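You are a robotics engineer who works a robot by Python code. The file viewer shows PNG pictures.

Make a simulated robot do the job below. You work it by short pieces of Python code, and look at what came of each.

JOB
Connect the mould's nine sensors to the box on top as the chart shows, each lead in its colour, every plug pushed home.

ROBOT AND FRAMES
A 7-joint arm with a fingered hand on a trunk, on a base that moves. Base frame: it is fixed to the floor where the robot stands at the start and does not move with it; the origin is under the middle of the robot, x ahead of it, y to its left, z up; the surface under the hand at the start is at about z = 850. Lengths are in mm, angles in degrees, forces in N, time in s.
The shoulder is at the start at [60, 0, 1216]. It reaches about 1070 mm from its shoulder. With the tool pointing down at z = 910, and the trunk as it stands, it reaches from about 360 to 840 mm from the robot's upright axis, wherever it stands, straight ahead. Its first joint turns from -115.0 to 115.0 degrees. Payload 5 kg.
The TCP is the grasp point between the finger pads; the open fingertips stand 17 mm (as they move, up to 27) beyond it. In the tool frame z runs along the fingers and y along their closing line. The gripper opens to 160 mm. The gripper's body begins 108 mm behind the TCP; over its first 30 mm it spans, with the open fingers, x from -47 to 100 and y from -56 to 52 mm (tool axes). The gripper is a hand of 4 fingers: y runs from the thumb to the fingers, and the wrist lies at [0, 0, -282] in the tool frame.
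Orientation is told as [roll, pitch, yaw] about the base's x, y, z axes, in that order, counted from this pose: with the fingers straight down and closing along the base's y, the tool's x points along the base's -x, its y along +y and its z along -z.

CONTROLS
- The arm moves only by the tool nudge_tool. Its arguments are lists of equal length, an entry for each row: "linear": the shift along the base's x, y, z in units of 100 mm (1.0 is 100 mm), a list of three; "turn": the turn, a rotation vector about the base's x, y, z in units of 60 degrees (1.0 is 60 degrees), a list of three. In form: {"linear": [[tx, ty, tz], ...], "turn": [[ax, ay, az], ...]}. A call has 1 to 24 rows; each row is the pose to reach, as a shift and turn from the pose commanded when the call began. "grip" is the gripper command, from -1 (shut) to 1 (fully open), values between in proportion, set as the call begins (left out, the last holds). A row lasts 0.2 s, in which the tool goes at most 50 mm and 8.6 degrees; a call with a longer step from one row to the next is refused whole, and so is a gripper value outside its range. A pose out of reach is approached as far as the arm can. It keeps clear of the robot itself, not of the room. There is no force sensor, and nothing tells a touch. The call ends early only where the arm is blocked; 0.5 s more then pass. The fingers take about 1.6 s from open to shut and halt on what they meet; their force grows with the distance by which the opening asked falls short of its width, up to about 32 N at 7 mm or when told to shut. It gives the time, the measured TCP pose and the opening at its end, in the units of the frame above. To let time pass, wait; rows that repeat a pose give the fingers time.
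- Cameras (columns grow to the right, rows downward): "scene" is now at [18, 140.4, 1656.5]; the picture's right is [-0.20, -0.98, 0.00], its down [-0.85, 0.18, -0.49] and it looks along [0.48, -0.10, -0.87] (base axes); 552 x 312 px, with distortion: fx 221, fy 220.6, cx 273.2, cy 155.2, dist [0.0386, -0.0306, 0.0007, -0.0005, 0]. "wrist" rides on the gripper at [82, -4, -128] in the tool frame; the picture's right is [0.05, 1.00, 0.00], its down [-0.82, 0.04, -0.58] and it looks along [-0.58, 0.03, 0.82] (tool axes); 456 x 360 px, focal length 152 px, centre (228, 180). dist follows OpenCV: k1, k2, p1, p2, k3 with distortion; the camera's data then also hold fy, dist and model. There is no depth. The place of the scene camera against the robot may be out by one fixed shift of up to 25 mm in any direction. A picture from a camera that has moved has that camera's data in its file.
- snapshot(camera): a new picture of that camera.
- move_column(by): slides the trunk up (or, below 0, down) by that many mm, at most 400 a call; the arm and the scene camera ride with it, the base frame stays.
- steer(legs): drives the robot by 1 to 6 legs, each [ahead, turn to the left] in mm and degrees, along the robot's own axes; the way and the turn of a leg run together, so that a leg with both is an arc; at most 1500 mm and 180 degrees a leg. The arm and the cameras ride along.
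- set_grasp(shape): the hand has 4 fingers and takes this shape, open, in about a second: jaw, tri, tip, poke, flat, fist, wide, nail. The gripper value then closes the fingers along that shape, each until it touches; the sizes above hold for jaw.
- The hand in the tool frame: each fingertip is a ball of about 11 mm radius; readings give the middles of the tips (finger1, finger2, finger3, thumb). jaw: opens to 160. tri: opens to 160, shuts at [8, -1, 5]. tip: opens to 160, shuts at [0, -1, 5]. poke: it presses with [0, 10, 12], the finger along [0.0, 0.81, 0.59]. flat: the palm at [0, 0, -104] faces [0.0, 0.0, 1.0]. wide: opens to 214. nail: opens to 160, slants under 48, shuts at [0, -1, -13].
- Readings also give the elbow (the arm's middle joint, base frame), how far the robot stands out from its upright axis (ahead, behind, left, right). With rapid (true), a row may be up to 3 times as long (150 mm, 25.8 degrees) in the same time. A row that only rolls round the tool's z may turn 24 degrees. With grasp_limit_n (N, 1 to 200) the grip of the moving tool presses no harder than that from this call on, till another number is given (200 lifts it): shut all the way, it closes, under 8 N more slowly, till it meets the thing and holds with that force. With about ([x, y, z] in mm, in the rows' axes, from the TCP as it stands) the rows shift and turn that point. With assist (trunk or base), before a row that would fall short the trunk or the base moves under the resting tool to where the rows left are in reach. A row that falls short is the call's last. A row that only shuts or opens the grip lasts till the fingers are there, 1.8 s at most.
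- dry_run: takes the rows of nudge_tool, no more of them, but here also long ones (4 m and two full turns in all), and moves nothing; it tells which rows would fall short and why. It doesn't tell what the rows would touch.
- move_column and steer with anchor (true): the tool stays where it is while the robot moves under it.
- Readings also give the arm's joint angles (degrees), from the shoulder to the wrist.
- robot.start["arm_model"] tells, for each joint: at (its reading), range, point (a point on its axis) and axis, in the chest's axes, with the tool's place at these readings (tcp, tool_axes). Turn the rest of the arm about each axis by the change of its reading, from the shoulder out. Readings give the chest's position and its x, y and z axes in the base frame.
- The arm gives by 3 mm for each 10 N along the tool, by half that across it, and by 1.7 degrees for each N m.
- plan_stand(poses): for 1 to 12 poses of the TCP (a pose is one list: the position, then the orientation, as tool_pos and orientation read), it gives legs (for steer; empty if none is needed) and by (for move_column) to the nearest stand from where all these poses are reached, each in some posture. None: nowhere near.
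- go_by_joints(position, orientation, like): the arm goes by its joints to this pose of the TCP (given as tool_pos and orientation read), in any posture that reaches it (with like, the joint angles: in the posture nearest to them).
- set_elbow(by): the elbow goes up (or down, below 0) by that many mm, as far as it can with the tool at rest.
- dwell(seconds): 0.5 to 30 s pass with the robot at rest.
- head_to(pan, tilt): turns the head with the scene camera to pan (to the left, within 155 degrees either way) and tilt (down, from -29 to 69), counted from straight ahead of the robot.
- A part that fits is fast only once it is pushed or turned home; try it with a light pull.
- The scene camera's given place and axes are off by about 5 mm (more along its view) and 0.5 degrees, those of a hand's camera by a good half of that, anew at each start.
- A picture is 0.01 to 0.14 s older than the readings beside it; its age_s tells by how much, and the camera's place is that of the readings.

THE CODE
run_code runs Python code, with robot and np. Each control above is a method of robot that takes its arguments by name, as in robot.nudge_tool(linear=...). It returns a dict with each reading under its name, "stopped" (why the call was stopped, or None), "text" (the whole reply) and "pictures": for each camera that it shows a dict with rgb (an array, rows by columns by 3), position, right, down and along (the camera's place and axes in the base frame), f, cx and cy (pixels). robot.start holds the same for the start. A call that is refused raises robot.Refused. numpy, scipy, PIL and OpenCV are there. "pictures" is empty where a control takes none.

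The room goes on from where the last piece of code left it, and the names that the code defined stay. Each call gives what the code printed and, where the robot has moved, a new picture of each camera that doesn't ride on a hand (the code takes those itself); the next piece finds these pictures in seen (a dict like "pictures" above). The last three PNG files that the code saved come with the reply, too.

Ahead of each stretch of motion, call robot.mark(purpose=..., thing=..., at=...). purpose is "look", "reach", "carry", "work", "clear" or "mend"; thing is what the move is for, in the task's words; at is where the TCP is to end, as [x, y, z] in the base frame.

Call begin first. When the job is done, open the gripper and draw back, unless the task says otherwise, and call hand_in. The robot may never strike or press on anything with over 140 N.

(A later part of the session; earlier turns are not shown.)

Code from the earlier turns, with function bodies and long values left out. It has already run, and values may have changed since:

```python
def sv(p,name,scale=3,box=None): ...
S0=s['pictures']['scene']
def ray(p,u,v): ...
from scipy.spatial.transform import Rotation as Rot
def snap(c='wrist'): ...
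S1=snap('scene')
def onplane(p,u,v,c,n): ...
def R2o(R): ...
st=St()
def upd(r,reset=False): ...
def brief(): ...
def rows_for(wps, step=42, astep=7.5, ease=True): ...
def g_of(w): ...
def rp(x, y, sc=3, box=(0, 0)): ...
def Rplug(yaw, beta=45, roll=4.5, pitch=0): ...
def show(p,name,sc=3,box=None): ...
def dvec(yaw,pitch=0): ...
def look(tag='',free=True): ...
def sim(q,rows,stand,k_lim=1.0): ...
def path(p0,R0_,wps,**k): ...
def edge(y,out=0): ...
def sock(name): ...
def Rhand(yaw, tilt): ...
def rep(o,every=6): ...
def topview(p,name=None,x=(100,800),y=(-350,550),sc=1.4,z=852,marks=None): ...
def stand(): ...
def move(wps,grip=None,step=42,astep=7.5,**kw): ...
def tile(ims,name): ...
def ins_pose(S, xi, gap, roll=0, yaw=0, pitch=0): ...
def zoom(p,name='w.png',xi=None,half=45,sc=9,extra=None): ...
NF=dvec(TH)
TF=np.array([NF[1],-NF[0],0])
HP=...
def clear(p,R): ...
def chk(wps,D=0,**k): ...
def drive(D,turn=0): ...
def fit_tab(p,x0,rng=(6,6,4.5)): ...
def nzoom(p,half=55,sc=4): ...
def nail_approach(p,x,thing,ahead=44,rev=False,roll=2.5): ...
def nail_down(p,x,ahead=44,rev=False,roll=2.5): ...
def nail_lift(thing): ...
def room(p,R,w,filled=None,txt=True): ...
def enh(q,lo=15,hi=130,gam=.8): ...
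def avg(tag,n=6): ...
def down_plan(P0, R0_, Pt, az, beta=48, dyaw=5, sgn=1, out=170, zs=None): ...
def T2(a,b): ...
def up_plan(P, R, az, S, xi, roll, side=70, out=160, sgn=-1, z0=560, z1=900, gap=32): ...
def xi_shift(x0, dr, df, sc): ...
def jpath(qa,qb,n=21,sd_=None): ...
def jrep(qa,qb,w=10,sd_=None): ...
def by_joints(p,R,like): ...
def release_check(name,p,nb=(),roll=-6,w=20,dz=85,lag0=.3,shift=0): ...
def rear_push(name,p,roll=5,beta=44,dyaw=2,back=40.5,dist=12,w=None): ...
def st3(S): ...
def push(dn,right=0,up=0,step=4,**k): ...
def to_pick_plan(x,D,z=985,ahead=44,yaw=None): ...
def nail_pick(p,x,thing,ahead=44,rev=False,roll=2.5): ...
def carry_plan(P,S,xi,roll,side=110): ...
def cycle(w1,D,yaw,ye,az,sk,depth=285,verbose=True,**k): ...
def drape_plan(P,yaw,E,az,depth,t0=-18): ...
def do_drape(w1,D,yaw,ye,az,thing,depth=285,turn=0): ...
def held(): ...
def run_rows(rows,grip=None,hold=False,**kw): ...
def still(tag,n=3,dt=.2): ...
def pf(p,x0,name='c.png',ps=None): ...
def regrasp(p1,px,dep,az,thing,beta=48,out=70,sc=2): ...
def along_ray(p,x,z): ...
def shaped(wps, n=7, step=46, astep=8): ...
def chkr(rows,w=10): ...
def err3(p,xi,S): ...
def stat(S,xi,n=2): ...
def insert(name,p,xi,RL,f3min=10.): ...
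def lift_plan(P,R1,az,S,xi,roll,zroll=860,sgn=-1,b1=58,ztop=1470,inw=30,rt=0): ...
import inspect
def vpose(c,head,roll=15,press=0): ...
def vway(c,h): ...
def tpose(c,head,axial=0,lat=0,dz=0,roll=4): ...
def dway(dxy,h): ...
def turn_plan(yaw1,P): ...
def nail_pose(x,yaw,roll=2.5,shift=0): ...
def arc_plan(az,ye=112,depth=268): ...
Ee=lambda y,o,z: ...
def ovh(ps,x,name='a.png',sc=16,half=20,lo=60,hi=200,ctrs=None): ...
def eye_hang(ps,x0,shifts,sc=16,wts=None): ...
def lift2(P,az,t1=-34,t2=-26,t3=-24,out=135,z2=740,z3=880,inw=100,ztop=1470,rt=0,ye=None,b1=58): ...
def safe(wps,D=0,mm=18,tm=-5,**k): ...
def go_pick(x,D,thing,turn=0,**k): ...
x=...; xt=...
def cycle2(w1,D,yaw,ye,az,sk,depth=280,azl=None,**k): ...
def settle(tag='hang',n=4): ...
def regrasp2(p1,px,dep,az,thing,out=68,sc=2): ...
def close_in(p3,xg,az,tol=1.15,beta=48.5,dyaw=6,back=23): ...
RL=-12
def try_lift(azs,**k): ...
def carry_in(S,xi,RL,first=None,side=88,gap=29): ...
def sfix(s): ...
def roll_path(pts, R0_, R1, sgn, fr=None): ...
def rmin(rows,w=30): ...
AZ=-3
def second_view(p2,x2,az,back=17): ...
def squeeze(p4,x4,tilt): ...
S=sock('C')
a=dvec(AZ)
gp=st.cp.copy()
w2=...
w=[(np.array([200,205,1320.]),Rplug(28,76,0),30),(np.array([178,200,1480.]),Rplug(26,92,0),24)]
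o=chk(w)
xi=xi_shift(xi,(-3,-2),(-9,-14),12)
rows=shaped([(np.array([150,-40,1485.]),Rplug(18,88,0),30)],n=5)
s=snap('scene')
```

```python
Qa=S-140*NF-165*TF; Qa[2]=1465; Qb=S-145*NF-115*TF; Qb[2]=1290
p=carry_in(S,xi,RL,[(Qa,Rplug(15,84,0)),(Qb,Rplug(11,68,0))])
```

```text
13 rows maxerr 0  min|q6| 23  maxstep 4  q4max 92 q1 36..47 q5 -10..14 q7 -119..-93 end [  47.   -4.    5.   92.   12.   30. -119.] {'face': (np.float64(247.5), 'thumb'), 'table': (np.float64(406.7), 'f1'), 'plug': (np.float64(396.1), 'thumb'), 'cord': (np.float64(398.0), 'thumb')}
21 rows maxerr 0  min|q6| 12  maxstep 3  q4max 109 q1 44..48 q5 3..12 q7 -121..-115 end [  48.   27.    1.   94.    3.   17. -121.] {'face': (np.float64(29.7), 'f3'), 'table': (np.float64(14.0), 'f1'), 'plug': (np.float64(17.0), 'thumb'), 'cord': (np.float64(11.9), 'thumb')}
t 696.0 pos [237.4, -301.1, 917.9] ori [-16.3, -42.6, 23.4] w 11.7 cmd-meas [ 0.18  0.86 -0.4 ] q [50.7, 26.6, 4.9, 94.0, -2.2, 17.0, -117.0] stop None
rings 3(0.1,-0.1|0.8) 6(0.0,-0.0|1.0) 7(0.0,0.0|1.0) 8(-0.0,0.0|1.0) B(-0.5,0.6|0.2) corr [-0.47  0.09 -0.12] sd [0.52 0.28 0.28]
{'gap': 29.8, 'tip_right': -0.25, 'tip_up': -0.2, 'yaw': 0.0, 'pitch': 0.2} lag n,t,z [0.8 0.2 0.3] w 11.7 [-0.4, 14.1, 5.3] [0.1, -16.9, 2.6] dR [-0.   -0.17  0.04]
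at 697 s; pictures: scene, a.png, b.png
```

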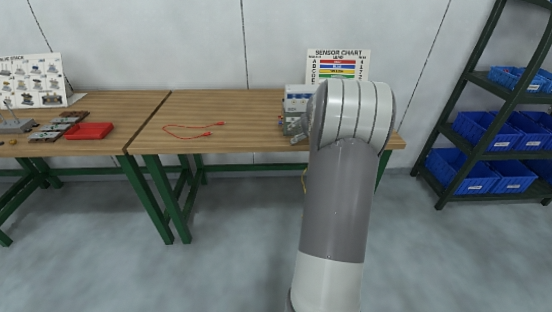

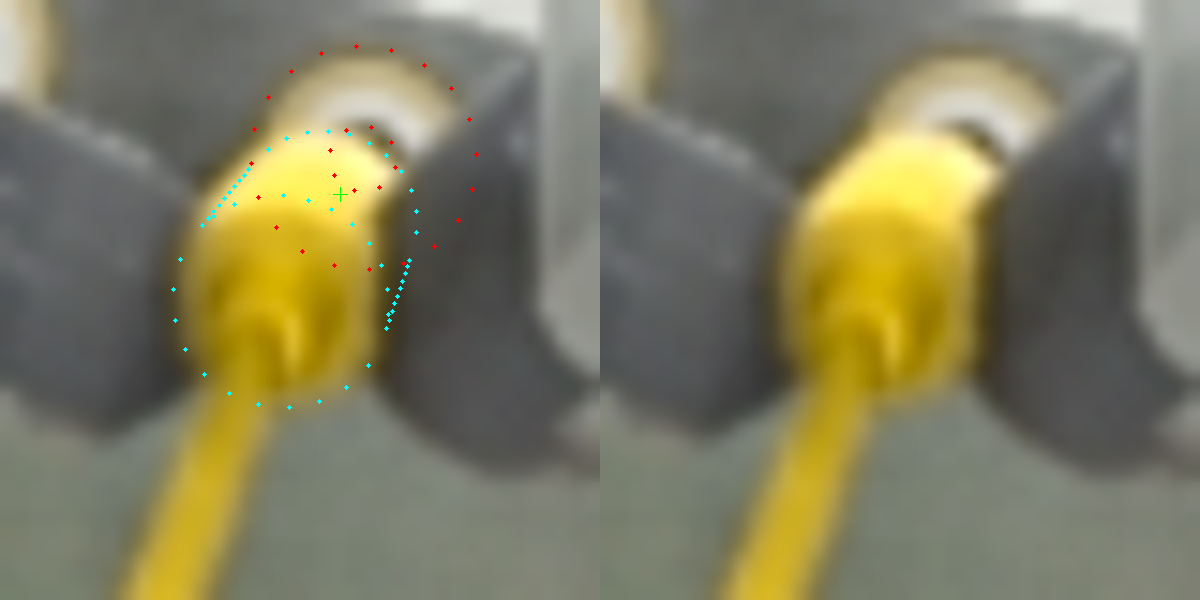

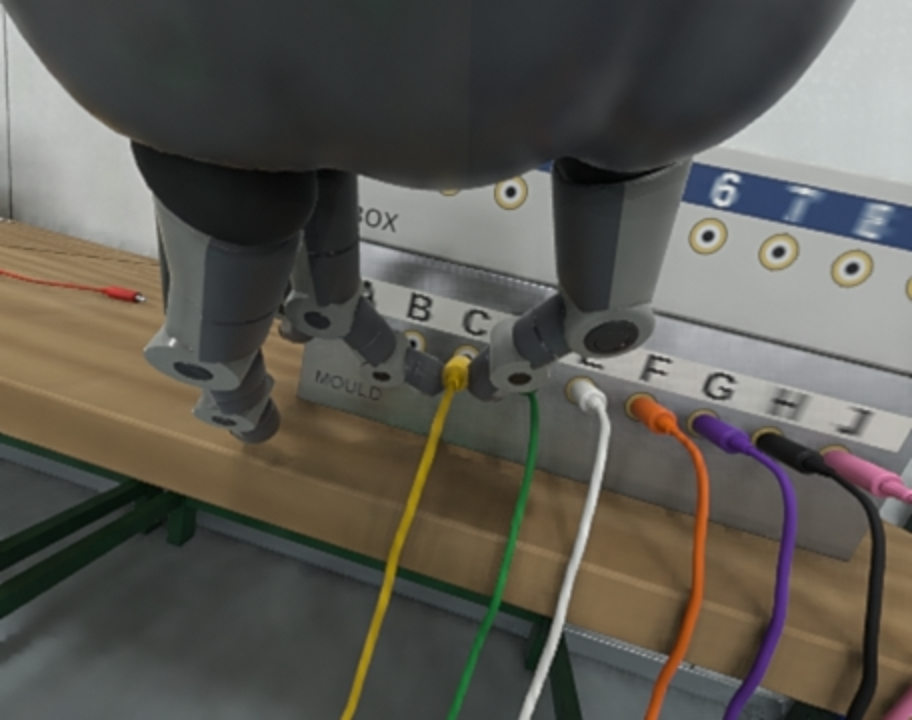

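```python
for r_ in (-12,-14): print(r_,room(*ins_pose(S,xi,-1.5,r_),11))
p=insert('C',p,xi,RL)
```

```text
-12 face 0.5 f3; table 14.5 f1; plug 3.2 thumbK; cord 5.9 thumbK;
-14 face 0.5 f3; table 11.5 f1; plug 4.1 thumbK; cord 7.0 thumbK;
gap 15.0 tip [0.3 1.8] lag 0.8 -0.1 -1.4 f3 25.4 yaw 0.0 pitch 0.1 [-0.4, 14.1, 5.3] [0.1, -16.9, 2.6]
gap 13.9 tip [ 0.5 -0.6] lag 0.5 -0.6 -1.0 f3 24.4 yaw 0.1 pitch 0.1 [-0.4, 14.1, 5.3] [0.1, -16.9, 2.6]
gap 5.4 tip [ 0.6 -0.1] lag 0.9 -1.4 -0.6 f3 15.8 yaw 0.0 pitch 0.1 [-0.4, 14.1, 5.3] [-0.2, -16.1, 2.9]
gap -0.8 tip [-0.4 -0.2] lag 3.7 -2.2 -0.7 f3 10.5 yaw 0.5 pitch -0.3 [-0.4, 14.1, 5.3] [-0.2, -16.1, 2.9]
gap -2.4 tip [-0.1 -0.2] lag 6.1 -3.3 -0.8 f3 10.4 yaw 1.4 pitch -0.5 [-0.4, 14.1, 5.3] [-0.2, -16.1, 2.9]
gap -3.4 tip [-0.7 -0.2] lag 7.6 -3.3 -0.6 f3 10.3 yaw 1.9 pitch -0.4 [-0.4, 14.1, 5.3] [-0.2, -16.1, 2.9]
at 705 s; pictures: scene, a.png
```

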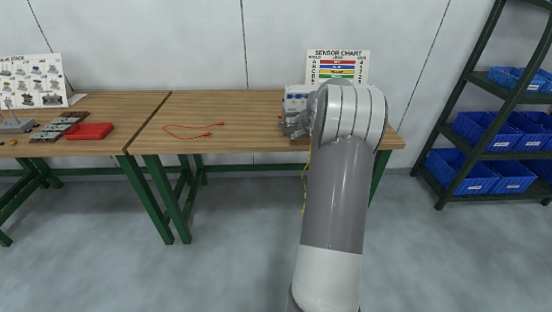

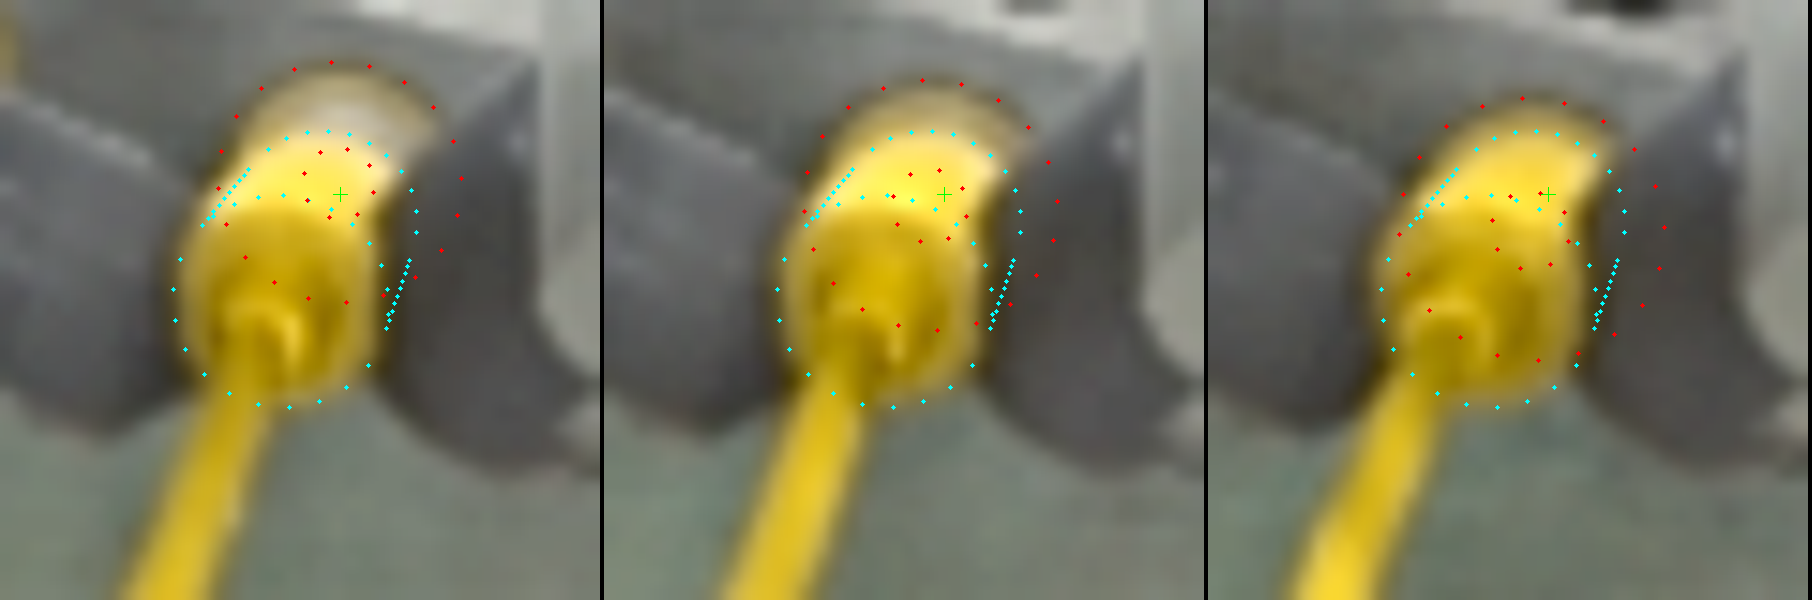

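```python
p=release_check('C',p,('D',),lag0=.4)
```

```text
eased lag [ 1.1 -0.8 -0.3] moved back 0.7
t 708.1 pos [248.2, -298.6, 1002.5] ori [-8.3, -43.5, 16.8] w 21.0 cmd-meas [ 0.09 -0.23 -0.51] q [54.8, 24.7, 8.9, 83.6, -2.4, 33.0, -120.7] stop None
rings 2(0.0,0.0|0.9) 3(0.0,-0.0|1.0) 7(0.0,0.0|1.0) 8(0.0,0.0|1.0) 9(-0.0,0.0|1.0) A(0.0,-0.0|1.0) B(-0.1,0.0|1.0) corr [-0.47  0.17  0.02] sd [0.18 0.14 0.13]
C gap,right,up,yaw,pitch [-3.09  0.07  0.01 -0.23  0.54] rms 4.5
D gap,right,up,yaw,pitch [ 1.21  0.01  0.01 -0.59 -0.89] rms 5.1
at 708 s; pictures: scene, a.png, b.png
```

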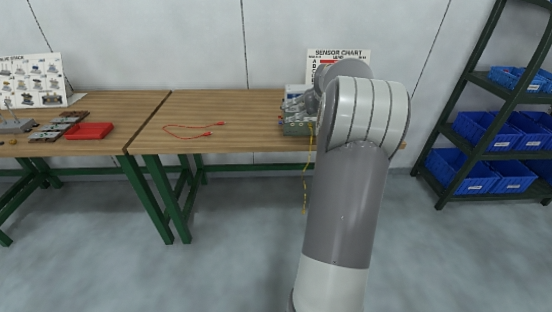

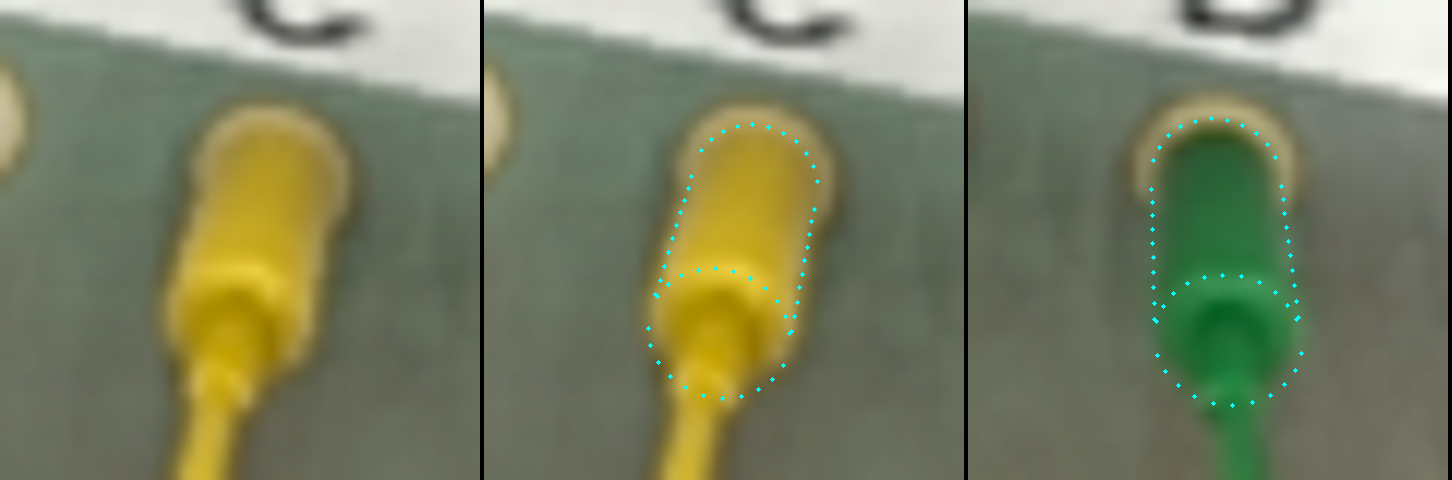

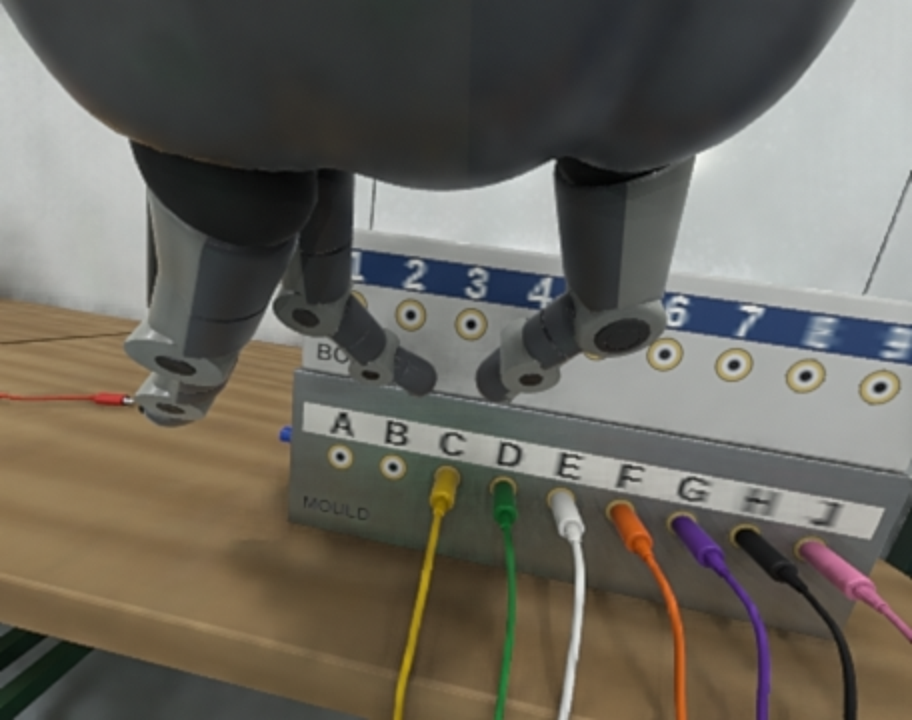

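```python
def arc_to(target_xy,sd_=None):
    s_=sd_ or stand(); d=np.array(target_xy)-np.array(s_[:2]); ang=(np.degrees(np.arctan2(d[1],d[0]))-s_[2]+90)%180-90; sg=1 if d@dvec(s_[2])[:2]>0 else -1
    t=np.radians(ang); return sg*np.linalg.norm(d)*(t/np.sin(t) if abs(t)>1e-4 else 1),2*ang
def arc_pose(L,T,f=1,sd_=None):
    s_=sd_ or stand(); t=np.radians(T*f)/2; ch=L*f*(np.sin(t)/t if abs(t)>1e-6 else 1); d=dvec(s_[2]+T*f/2)*ch
    return (s_[0]+d[0],s_[1]+d[1],s_[2]+T*f,s_[3])
def ride(P,R,a,b):
    Rz=Rot.from_euler('z',b[2]-a[2],degrees=True).as_matrix(); return Rz@(np.array(P)-[a[0],a[1],a[3]])+[b[0],b[1],b[3]],Rz@R
L,T=arc_to((-2,-48)); print(L,T); s0=stand(); s1=arc_pose(L,T); s1=(*s1[:3],s1[3]+210); print(s1)
P1,R1=ride((740,-150,1215),Rhand(357,0),s1,s0); print(P1,R2o(R1))
w=[(st.cp-70*NF-30*TF+[0,0,10],Rplug(12,36,-3)),((st.cp+P1)/2+[-50,0,0],Rplug(24,18,0)),(P1,R1)]
safe(w); o=sim(st.r['joint angles'],rows_for(w),s0)
print([(ride(P1+[0,0,210],R1,(*s0[:3],s0[3]+210),(*arc_pose(L,T,f)[:3],s0[3]+210))[0].round(0).tolist()) for f in (0,.25,.5,.75,1)])
gp,gR=nail_pose((757,-197,-3),357); o2=sim(o[-1][0],path((740,-150,1215),Rhand(357,0),[(gp+[44,0,115],gR),(gp+[44,0,0],gR),(gp,gR)]),s1); print(rep(o2),'q4min',min(e[0][3] for e in o2),[e[2].round(0) for e in o2[::4]])
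topview(sfix(S1) if False else S1,'b.png',x=(400,950),y=(-550,0),sc=1.6); topview(S0,'a.png',x=(400,950),y=(-550,0),sc=1.6)
```

```text
637.7064316767177 -38.10621583643166
(np.float64(-2.0000000000001137), np.float64(-48.0), np.float64(5.325705341418264), 1163.2)
[  74.6    71.24 1005.  ] [ 0.    0.   35.11]
12 rows maxerr 0  min|q6| 39  maxstep 14  q4max 89 q1 17..54 q5 -49..-4 q7 -136..-120 end [  17.   47.    9.   36.  -49.  122. -136.] clear mould 61 table 130 OK
[[75.0, 71.0, 1215.0], [253.0, 58.0, 1215.0], [426.0, 16.0, 1215.0], [590.0, -54.0, 1215.0], [740.0, -150.0, 1215.0]]
maxerr 0  min|q6| 70  maxstep 11  q4max 59 q1 19..26 q5 -45..-33 q7 -132..-113 end [  26.   64.   16.   59.  -33.   70. -113.] q4min 36.65167576276284 [array([ 362., -107., 1396.]), array([ 393., -132., 1339.]), array([ 421., -145., 1258.])]
at 708 s; pictures: b.png, a.png
```

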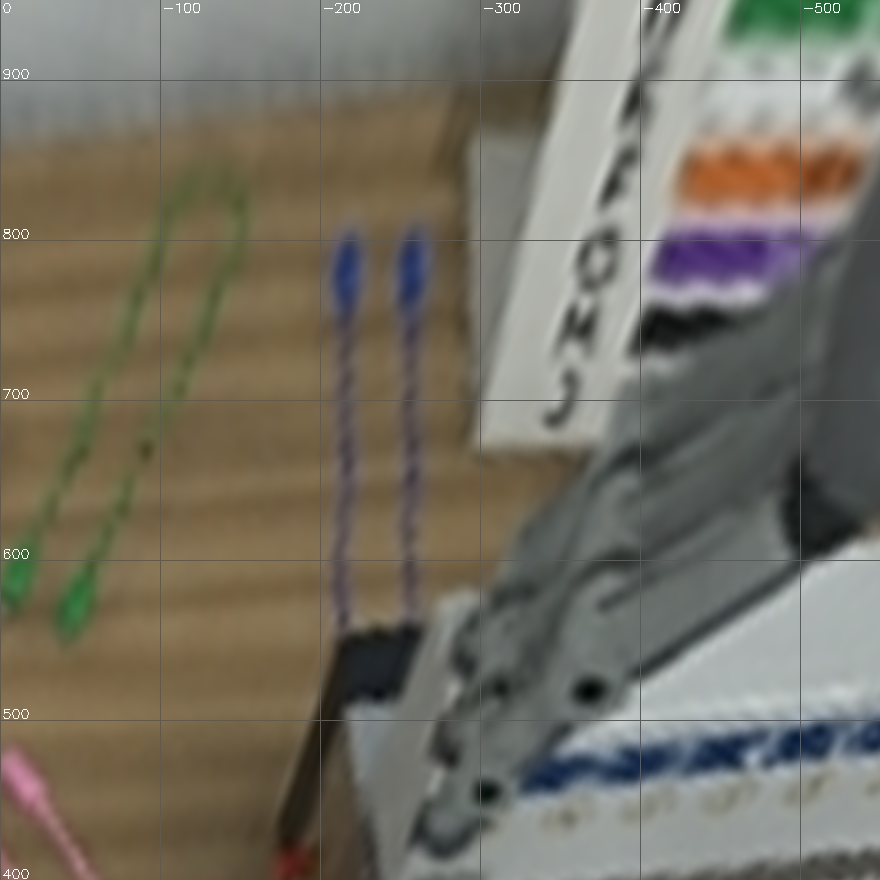

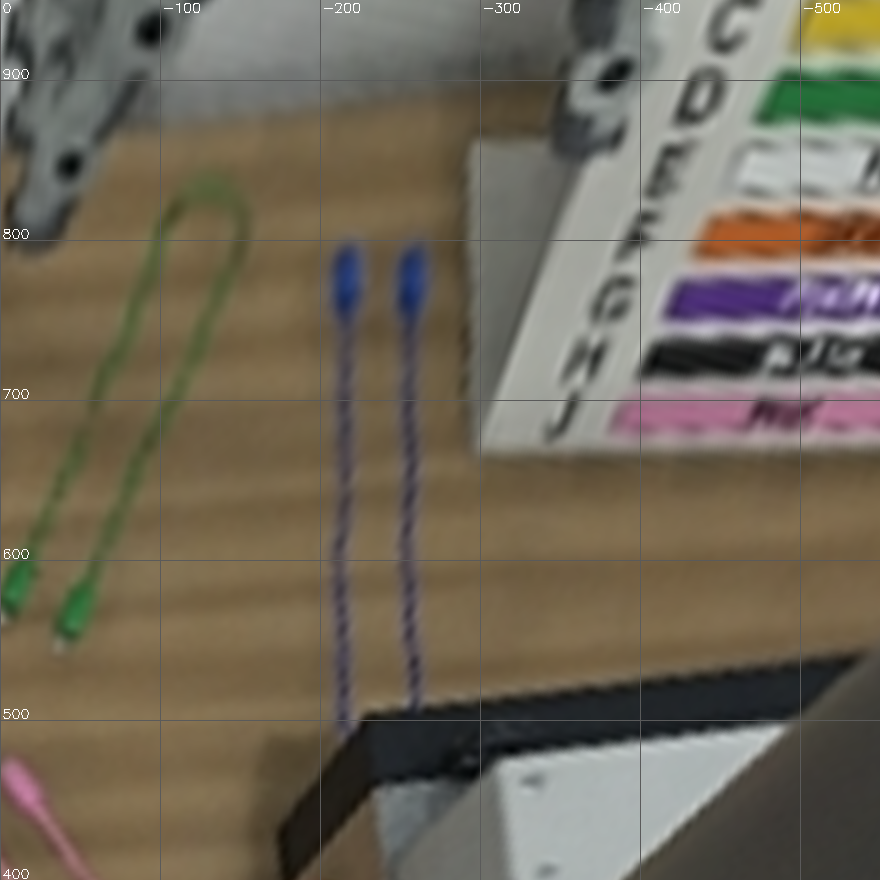

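```python
P1,R1=ride((720,-120,1180),Rhand(357,0),s1,s0)
w=[(st.cp-70*NF-30*TF+[0,0,10],Rplug(12,36,-3)),((st.cp+P1)/2+[-50,0,0],Rplug(24,18,0)),(P1,R1)]
if safe(w,mm=30):
    robot.mark(purpose='reach',thing='blue plug',at=[780,-135,965])
    move(w,step=46,astep=8)
    if not st.bad:
        upd(robot.move_column(by=210),True); brief(); print(stand())
        L,T=arc_to((-2,-48)); r=drive(L,T); brief(); print(stand()); print(r['stands out'])
        p=look('over'); show(p,'a.png',2)
```

```text
12 rows maxerr 0  min|q6| 39  maxstep 9  q4max 89 q1 19..54 q5 -42..-4 q7 -123..-117 end [  19.   39.   13.   54.  -42.  106. -123.] clear mould 61 table 130 OK
t 714.2 pos [38.0, 82.8, 1179.8] ori [0.0, 0.0, 35.0] w 20.9 cmd-meas [0. 0. 0.] q [17.9, 38.5, 12.0, 54.8, -40.9, 105.7, -123.2] stop None
(-572.0, -307.1, np.float64(43.43192117784992), 1162.8)
drive None [2.1, -47.7, 1163.0] 5.2 [722.0, -119.3, 1181.4] w 20.9
t 718.2 pos [722.0, -119.3, 1181.4] ori [0.0, 0.0, -3.1] w 20.9 cmd-meas [0. 0. 0.] q [17.9, 38.5, 11.9, 54.8, -40.9, 105.8, -123.2] stop None
(2.1, -47.7, np.float64(5.1695289779612486), 1163.0)
[777.0, 302.0, 345.0, 345.0]
at 718 s; pictures: scene, a.png
```

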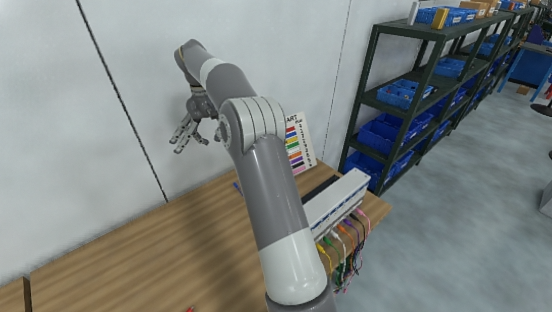

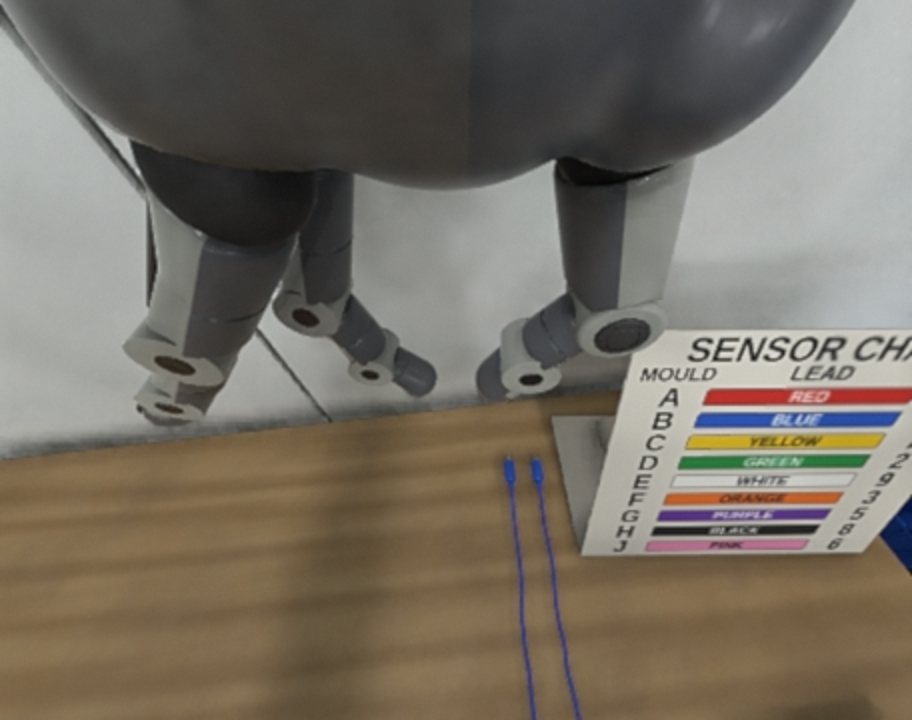

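```python
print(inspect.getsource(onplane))
for nme,px in (('plate back',(552,417)),('front',(583,555)),('front right',(862,551)),('back edge',(300,424)),('back edge',(520,398))): print(nme,onplane(p['cam'],*rp(*px,2),851))
for px in ((636,330),(628,372)):
    o_,d_=ray(p['cam'],*rp(*px,2)); print(o_+d_*(-279-o_[1])/d_[1])
x=fit_tab(p,(757,-197,-3)); xt=fit_tab(p,(757,-236,-3)); print(x,xt)
upd(robot.set_grasp(shape='nail'))
w=[(np.array([750,-135,1060.]),Rhand(357,0)),(np.array([770,-150,955.]),Rhand(357,0),26)]
if safe(w):
    move(w,grip=g_of(27),grasp_limit_n=200); brief(); p=avg('field',2); show(p,'a.png',2)
    x=fit_tab(p,x); xt=fit_tab(p,xt); print(x,xt); topview(p,'b.png',x=(600,900),y=(-350,-50),sc=2.6,z=852,marks=[(*x[:2],4),(*xt[:2],4)])
```

```text
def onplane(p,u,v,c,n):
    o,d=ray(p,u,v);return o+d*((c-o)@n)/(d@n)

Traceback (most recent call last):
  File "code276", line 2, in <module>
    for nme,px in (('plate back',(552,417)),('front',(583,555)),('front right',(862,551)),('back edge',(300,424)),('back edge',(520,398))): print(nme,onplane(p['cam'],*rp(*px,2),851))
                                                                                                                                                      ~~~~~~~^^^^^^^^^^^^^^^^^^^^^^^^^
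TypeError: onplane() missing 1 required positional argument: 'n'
at 718 s; pictures: none, as the robot has not moved
```

```python
ontab=lambda q,px,sc=2,z=851:onplane(q['cam'],*rp(*px,sc),np.array([0,0,z]),np.array([0,0,1.]))
for nme,px in (('plate back',(552,417)),('front',(583,555)),('front right',(862,551)),('back edge',(300,424)),('back edge',(520,398))): print(nme,ontab(p,px))
for px in ((636,330),(628,372)):
    o_,d_=ray(p['cam'],*rp(*px,2)); print(o_+d_*(-279-o_[1])/d_[1])
x=fit_tab(p,(757,-197,-3)); xt=fit_tab(p,(757,-236,-3)); print(x,xt)
```

```text
plate back [ 845.85 -278.97  851.  ]
front [ 655.76 -283.18  851.  ]
front right [ 659.78 -642.86  851.  ]
back edge [833.94 130.07 851.  ]
back edge [ 880.82 -230.94  851.  ]
[ 811.06 -279.   1109.04]
[ 787.61 -279.   1077.22]
[ 758.81 -198.96    0.89] [ 758.56 -238.94   -0.15]
at 718 s; pictures: none, as the robot has not moved
```

```python
upd(robot.set_grasp(shape='nail'))
w=[(np.array([750,-135,1060.]),Rhand(359,0)),(np.array([772,-160,950.]),Rhand(0,0),26)]
if safe(w):
    move(w,grip=g_of(27),grasp_limit_n=200); brief(); p=avg('field',2); show(p,'a.png',2)
    x=fit_tab(p,x); xt=fit_tab(p,xt); print(x,xt); topview(p,'b.png',x=(600,900),y=(-350,-50),sc=2.6,z=852,marks=[(*x[:2],4),(*xt[:2],4)])
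    gp,gR=nail_pose(x,x[2]); o=chk([(gp+dvec(x[2])*44+[0,0,24],gR),(gp+dvec(x[2])*44,gR),(gp,gR)]); print(min(e[0][3] for e in o))
```

```text
8 rows maxerr 0  min|q6| 80  maxstep 5  q4max 59 q1 19..21 q5 -39..-35 q7 -121..-117 end [  21.   56.   13.   57.  -35.   80. -117.] clear mould 215 table 83 OK
t 721.2 pos [772.5, -158.8, 947.8] ori [-0.1, 0.2, -0.1] w 44.9 cmd-meas [-0.5 -1.2  2.2] q [20.6, 56.5, 12.8, 57.2, -34.3, 79.8, -116.5] stop None
[ 759.54 -198.45   -0.12] [ 759.9  -238.27    0.23]
6 rows maxerr 0  min|q6| 70  maxstep 11  q4max 59 q1 21..26 q5 -34..-31 q7 -123..-117 end [  26.   64.   14.   59.  -31.   70. -117.] clear mould 198 table -13
39.4805540417563
at 722 s; pictures: scene, a.png, b.png
```

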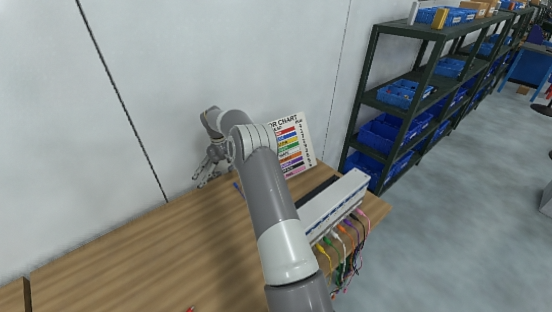

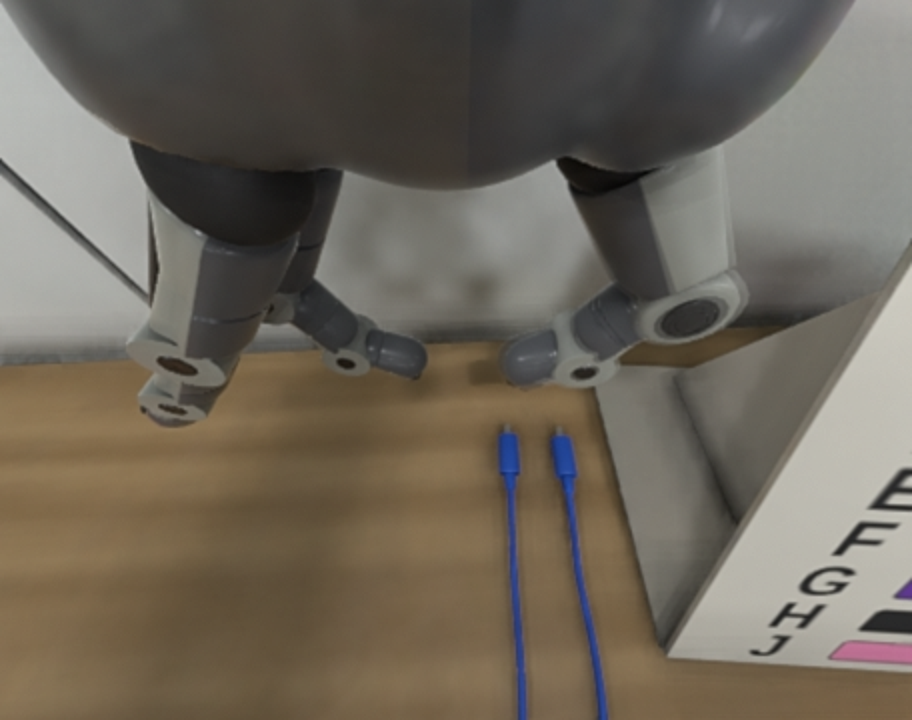

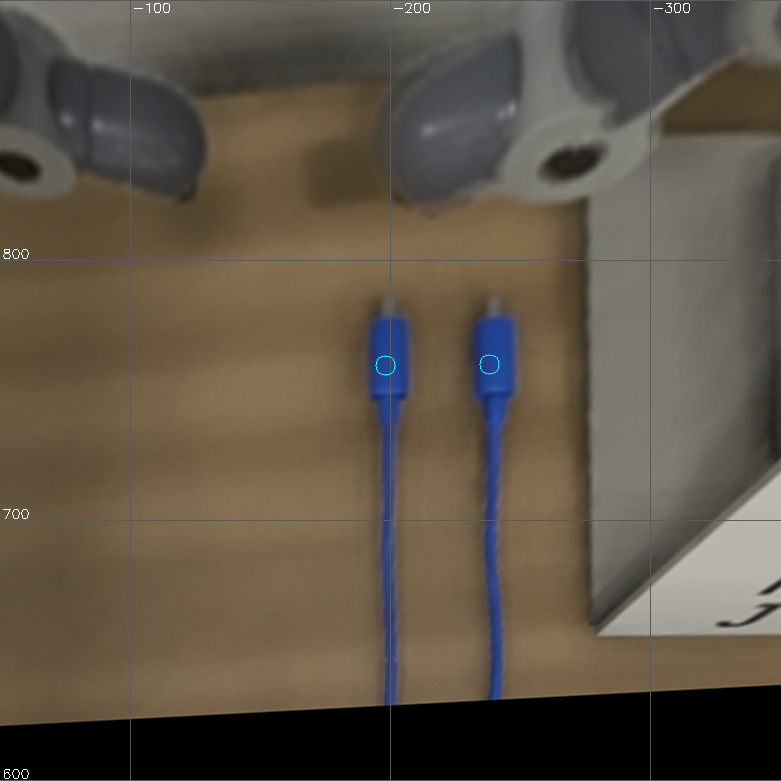

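```python
src=inspect.getsource(nail_approach).replace('g_of(27)','g_of(NW[0])'); NW=[23.]; exec(src)
xb=x.copy()
p,x=nail_approach(p,x,'blue plug',44); brief(); show(p,'b.png',2)
a_=p; p=nail_down(p,x+[0,1.,0],44); brief(); xd=fit_tab(p,x,(2,1.5,4.5)); print('plug now',xd); show(p,'a.png',2)
```

```text
plug [ 759.8  -198.94    0.32] w 22.6
t 724.3 pos [804.7, -198.5, 876.4] ori [2.2, 0.3, -0.1] w 22.6 cmd-meas [-1.08  0.21 -0.27] q [22.0, 71.6, 12.4, 38.2, -34.7, 85.1, -124.0] stop None
at [-0.86  0.24  0.84] lag [ 0.86 -0.24 -2.34] [[30.2, 125.1, -15.7], [-0.6, 22.1, -11.9], [-30.8, 124.8, -15.1], [0.7, -24.6, -13.7]] dR [-0.26  0.16 -0.4 ]
t 726.6 pos [760.0, -197.1, 850.2] ori [2.2, 0.2, -0.1] w 22.7 cmd-meas [-1.19  1.01 -1.88] q [25.3, 63.7, 13.9, 58.7, -31.2, 70.0, -116.9] stop None
plug now [ 759.78 -198.7     0.14]
at 727 s; pictures: scene, b.png, a.png
```

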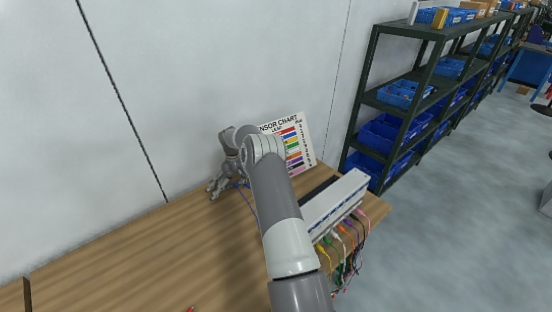

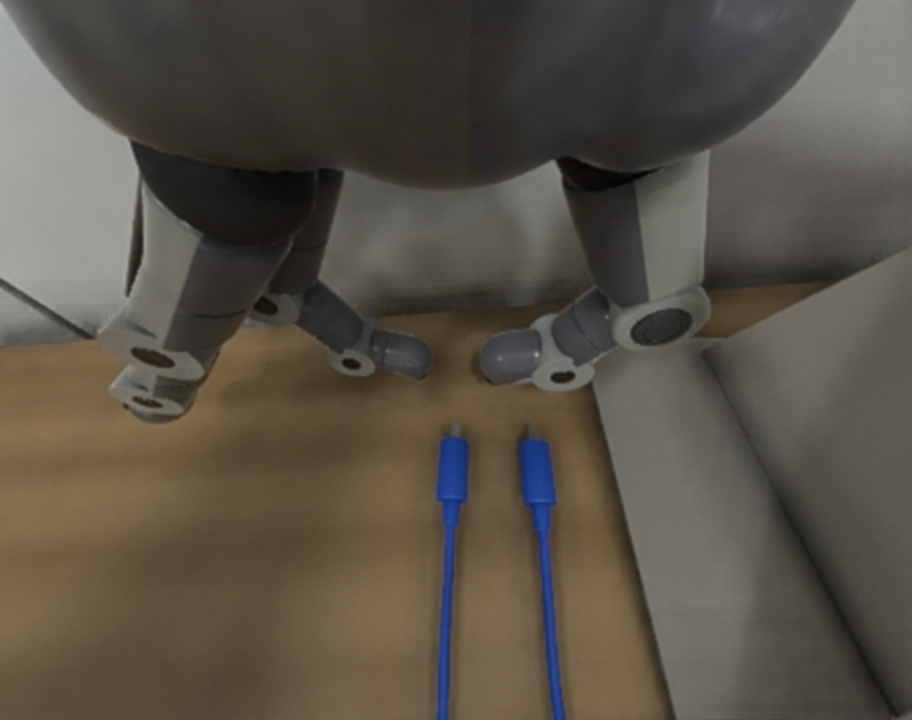

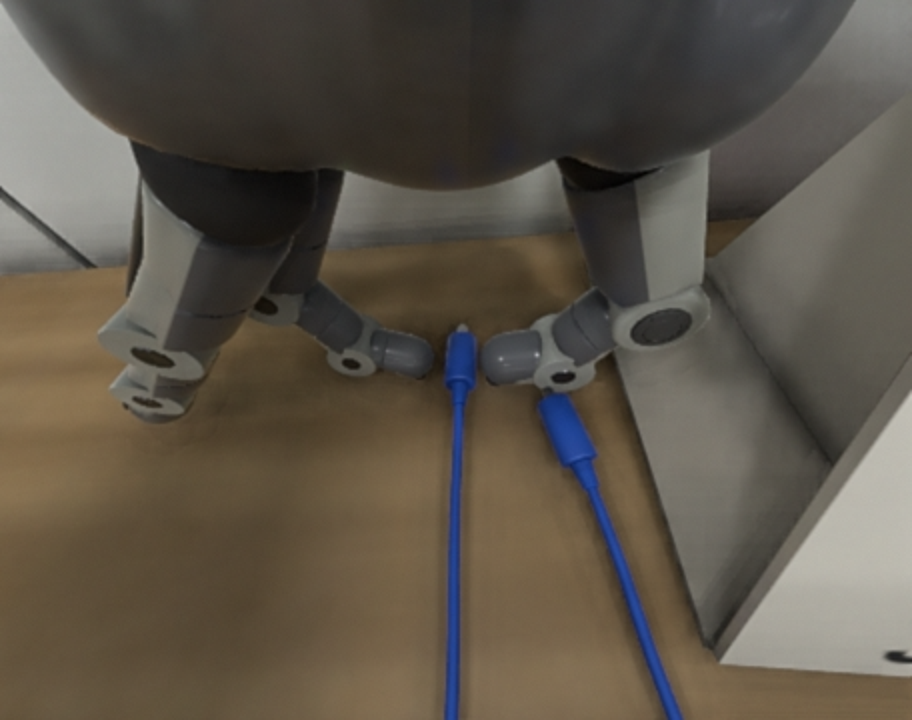

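```python
p1_,p2_=nail_lift('blue plug'); tile([nzoom(q) for q in (a_,p,p1_,p2_)],'a.png'); brief(); NW[0]=27.
```

```text
w 11.5 8.9 [[30.5, 100.9, 1.8], [-0.4, 14.8, -11.8], [-30.8, 110.1, -3.2], [-0.1, -19.1, -13.7]]
t 729.0 pos [759.0, -197.6, 871.9] ori [2.2, 0.2, -0.1] w 8.9 cmd-meas [-0.19  1.51  0.42] q [25.4, 61.7, 13.9, 59.0, -31.4, 72.1, -117.8] stop None
at 729 s; pictures: scene, a.png
```

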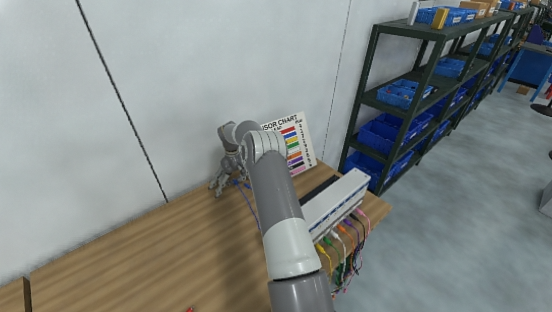

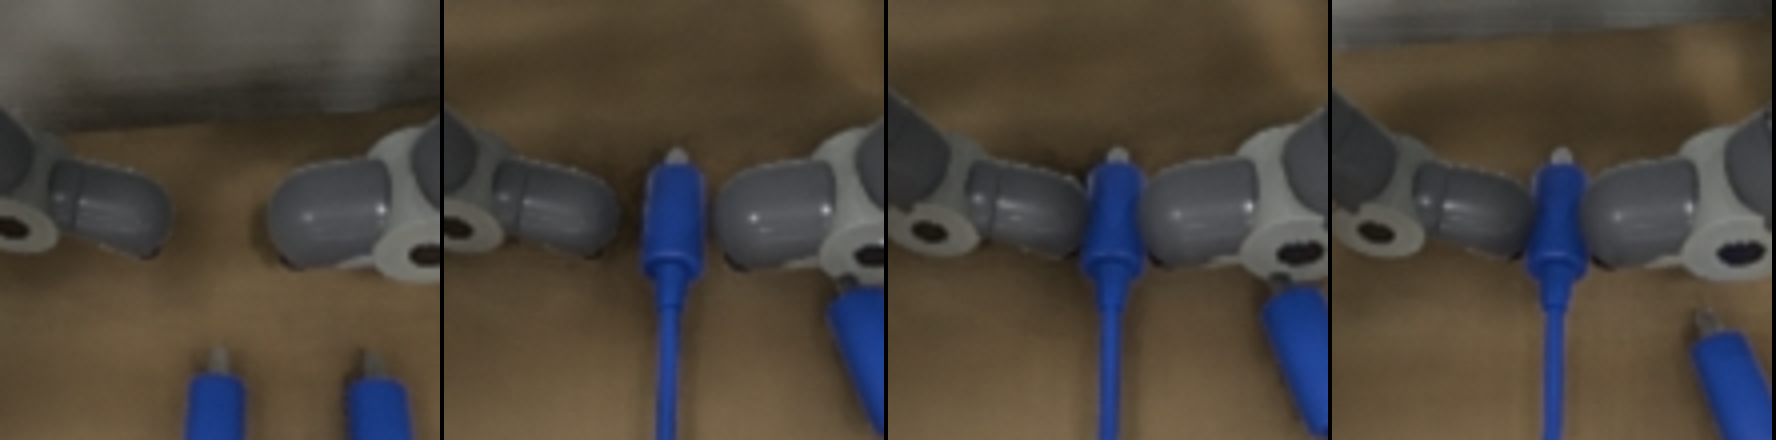

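```python
s0=stand(); L,T=arc_to((-566,-302)); s1=arc_pose(L,T); print(L,T,s1)
w1=[(st.cp+[-5,45,6],Rhand(0,0),14),(np.array([715,-90,930.]),Rhand(345,0),30),(np.array([640,-50,1020.]),Rhand(290,0)),(np.array([650,-55,1080.]),Rhand(225,-5)),(np.array([722,-95,1100.]),Rhand(160,-14))]
ok=safe(w1,mm=40); rows=rows_for(w1); o=sim(st.r['joint angles'],rows,s0)
H=np.array([P+HP[:,:3]@R.T for P,R in rows]); print('max x',(H[...,0]+HP[:,3]).max(),'min y',(H[...,1]-HP[:,3]).min(1).round(0))
for f in (0,.25,.5,.75,1):
    P,R=ride(*w1[-1][:2],s0,arc_pose(L,T,f)); print(P.round(0),np.round(clear(P,R)))
s2=(*s1[:3],954.); Pe=P-[0,0,s1[3]-954]; print(Pe,R2o(R))
for az in (14,20,26):
    w=drape_plan(Pe,198,edge(20),az,278); o1=sim(o[-1][0],path(Pe,R,w),s2); print(az,rep(o1),np.array([clear(*r_) for r_ in path(Pe,R,w)]).min(0).round(0))
```

```text
-633.944352846144 37.86629547937952 (np.float64(-566.0000000000001), np.float64(-301.99999999999983), np.float64(43.035824457340766), 1163.0)
33 rows maxerr 0  min|q6| 65  maxstep 7  q4max 93 q1 -12..25 q5 -32..-4 q7 -116..80 end [-12.  31. -28.  84.  -4.  65.  80.] clear mould 145 table 6 OK
max x 829.5857863309036 min y [-266. -255. -243. -231. -210. -189. -168. -161. -152. -143. -134. -124. -123. -121. -119. -123. -126. -128. -129. -129. -143. -156. -167. -177.
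 -189. -199. -207. -213. -216. -218. -224. -229. -232.]
[ 722.  -95. 1100.] [191. 233.]
[ 564.   -3. 1100.] [ 70. 233.]
[ 393.   61. 1100.] [ 90. 233.]
[ 214.   97. 1100.] [146. 233.]
[  31.  103. 1100.] [238. 261.]
[ 31.22 102.57 891.  ] [   0.     14.   -162.13]
14 maxerr 0  min|q6| 2  maxstep 19  q4max 115 q1 -11..11 q5 -3..23 q7 77..102 end [ 11.  60.  -7. 103.  23. -37. 102.] [87. 32.]
20 maxerr 0  min|q6| 3  maxstep 20  q4max 116 q1 -10..31 q5 -3..28 q7 67..81 end [ 31.  61.  14. 103.  22. -40.  81.] [77. 19.]
26 maxerr 0  min|q6| 4  maxstep 31  q4max 116 q1 -9..51 q5 -3..41 q7 42..76 end [ 51.  67.  34. 103.  22. -39.  55.] [69.  8.]
at 729 s; pictures: none, as the robot has not moved
```

```python
robot.mark(purpose='carry',thing='blue lead',at=list(Ee(30,24,572)))
move(w1,hold=True,grasp_limit_n=12); brief()
if not st.bad:
    p=look('carry'); show(p,'a.png',1.5)
    r=drive(L,T); brief()
    if held() and not r['stopped']:
        upd(robot.move_column(by=954-stand()[3]),True); brief(); print(stand())
        p=look('carry'); show(p,'b.png',1.5); s=snap('scene'); topview(sfix(s),'c.png',x=(50,850),y=(-300,450),sc=1.2)
        for az in (12,16,20,24):
            w=drape_plan(st.cp,198,edge(35),az,278); print(az,end=' '); o=chk(w)
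```

```text
t 736.6 pos [722.0, -95.4, 1100.4] ori [-0.1, 14.4, 159.8] w 8.1 cmd-meas [ 0.   0.4 -0.4] q [-12.1, 30.6, -28.7, 84.4, -4.1, 64.0, 80.2] stop None
drive None [-563.7, -294.1, 1162.8] 42.1 [39.9, 99.8, 1100.0] w 8.1
t 740.6 pos [39.9, 99.8, 1100.0] ori [-0.1, 13.8, -163.2] w 8.1 cmd-meas [0. 0. 0.] q [-11.9, 30.9, -28.5, 83.8, -4.2, 64.9, 79.8] stop None
t 743.9 pos [39.3, 99.5, 891.6] ori [-0.1, 13.8, -163.1] w 8.1 cmd-meas [0. 0. 0.] q [-11.9, 31.0, -28.6, 83.9, -4.1, 64.7, 79.8] stop None
(-563.5, -295.4, np.float64(42.12646776933118), 955.3)
12 13 rows maxerr 0  min|q6| 0  maxstep 18  q4max 115 q1 -12..1 q5 -3..23 q7 81..110 end [  1.  61. -15. 102.  23. -34. 110.] clear mould 99 table 36
16 13 rows maxerr 0  min|q6| 2  maxstep 19  q4max 115 q1 -11..13 q5 -3..22 q7 75..98 end [ 13.  60.  -3. 103.  22. -38.  98.] clear mould 93 table 27
20 13 rows maxerr 0  min|q6| 4  maxstep 20  q4max 116 q1 -11..27 q5 -3..26 q7 69..84 end [ 27.  60.  11. 103.  22. -40.  84.] clear mould 87 table 19
24 13 rows maxerr 0  min|q6| 4  maxstep 25  q4max 116 q1 -10..41 q5 -3..34 q7 55..77 end [ 41.  64.  25. 104.  21. -40.  68.] clear mould 82 table 11
at 744 s; pictures: scene, a.png, b.png, c.png
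```

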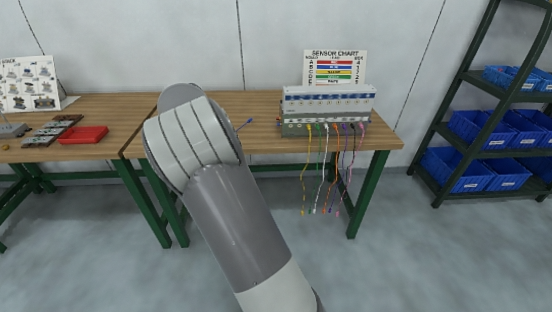

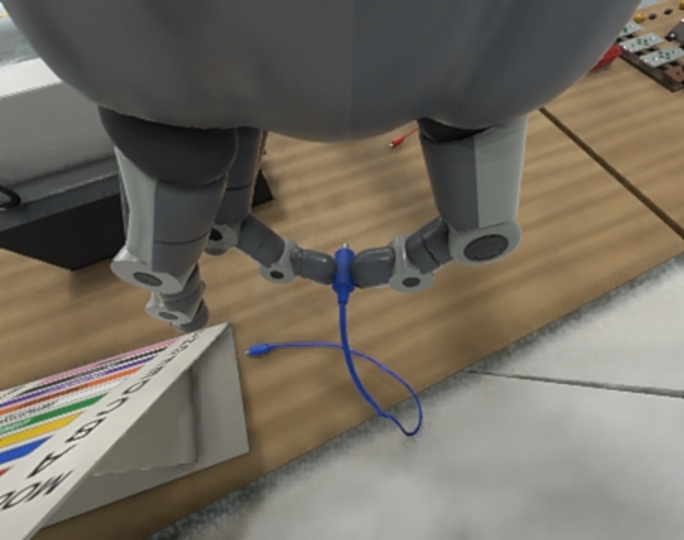

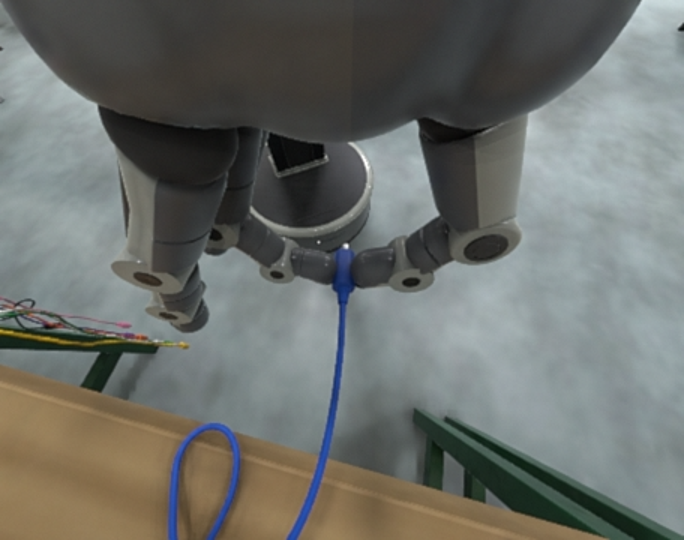

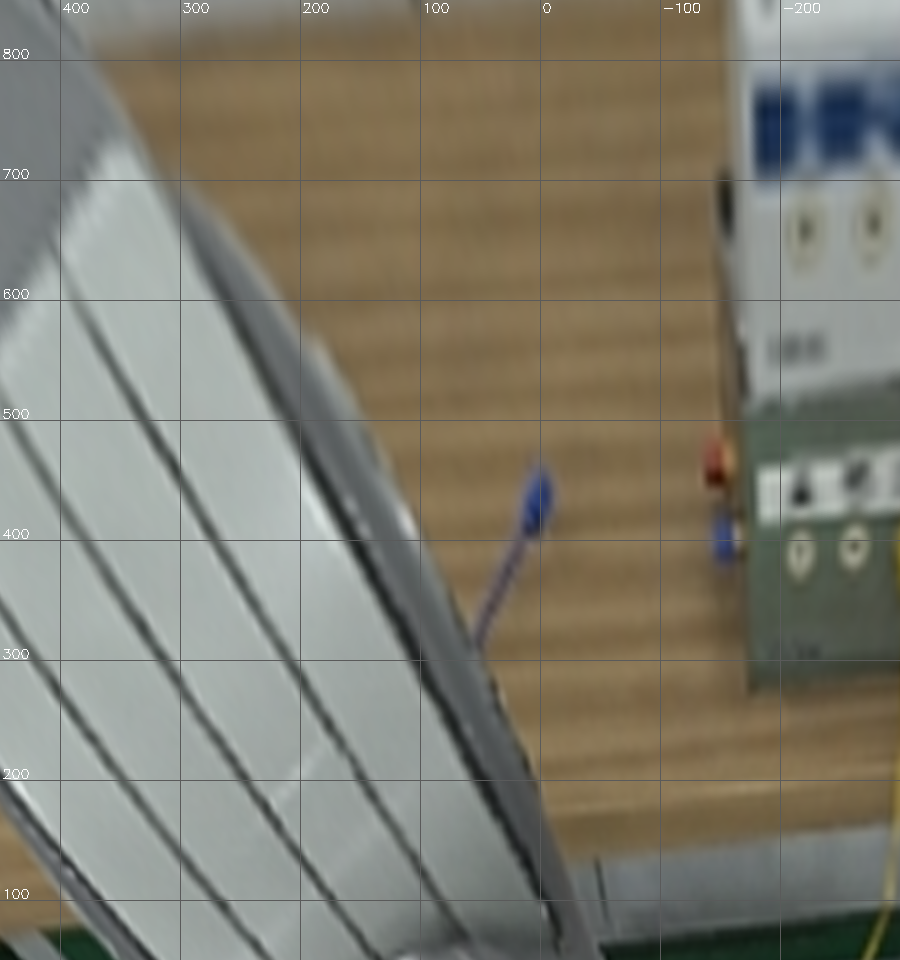

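```python
AZ=-2; YE=105
w=[(Ee(YE,105,830),Rhand(188,-30)),(Ee(YE,60,765),Rhand(180+AZ,-46)),(Ee(YE,34,742),Rhand(180+AZ,-50))]
print(rmin(rows_for(w),30))
if safe(w,tm=8):
    move(w,step=30,hold=True); brief()
    p=look('drape'); show(p,'a.png',1.5); s=snap('scene'); topview(sfix(s),'c.png',x=(50,650),y=(-300,450),sc=1.2)
```

```text
{'face': (202.6, 'f1'), 'table': (44.3, 'f1'), 'plug': (309.6, 'f1'), 'cord': (291.1, 'f1')}
7 rows maxerr 0  min|q6| 4  maxstep 12  q4max 103 q1 -36..-15 q5 -2..12 q7 88..134 end [-35.  57. -52. 100.  12.   4. 134.] clear mould 177 table 42 OK
t 746.0 pos [126.6, 100.1, 742.4] ori [-0.1, 50.0, 177.8] w 8.0 cmd-meas [-0.75  0.84 -0.4 ] q [-35.2, 57.5, -51.6, 99.6, 13.9, 4.3, 132.1] stop None
at 747 s; pictures: scene, a.png, c.png
```

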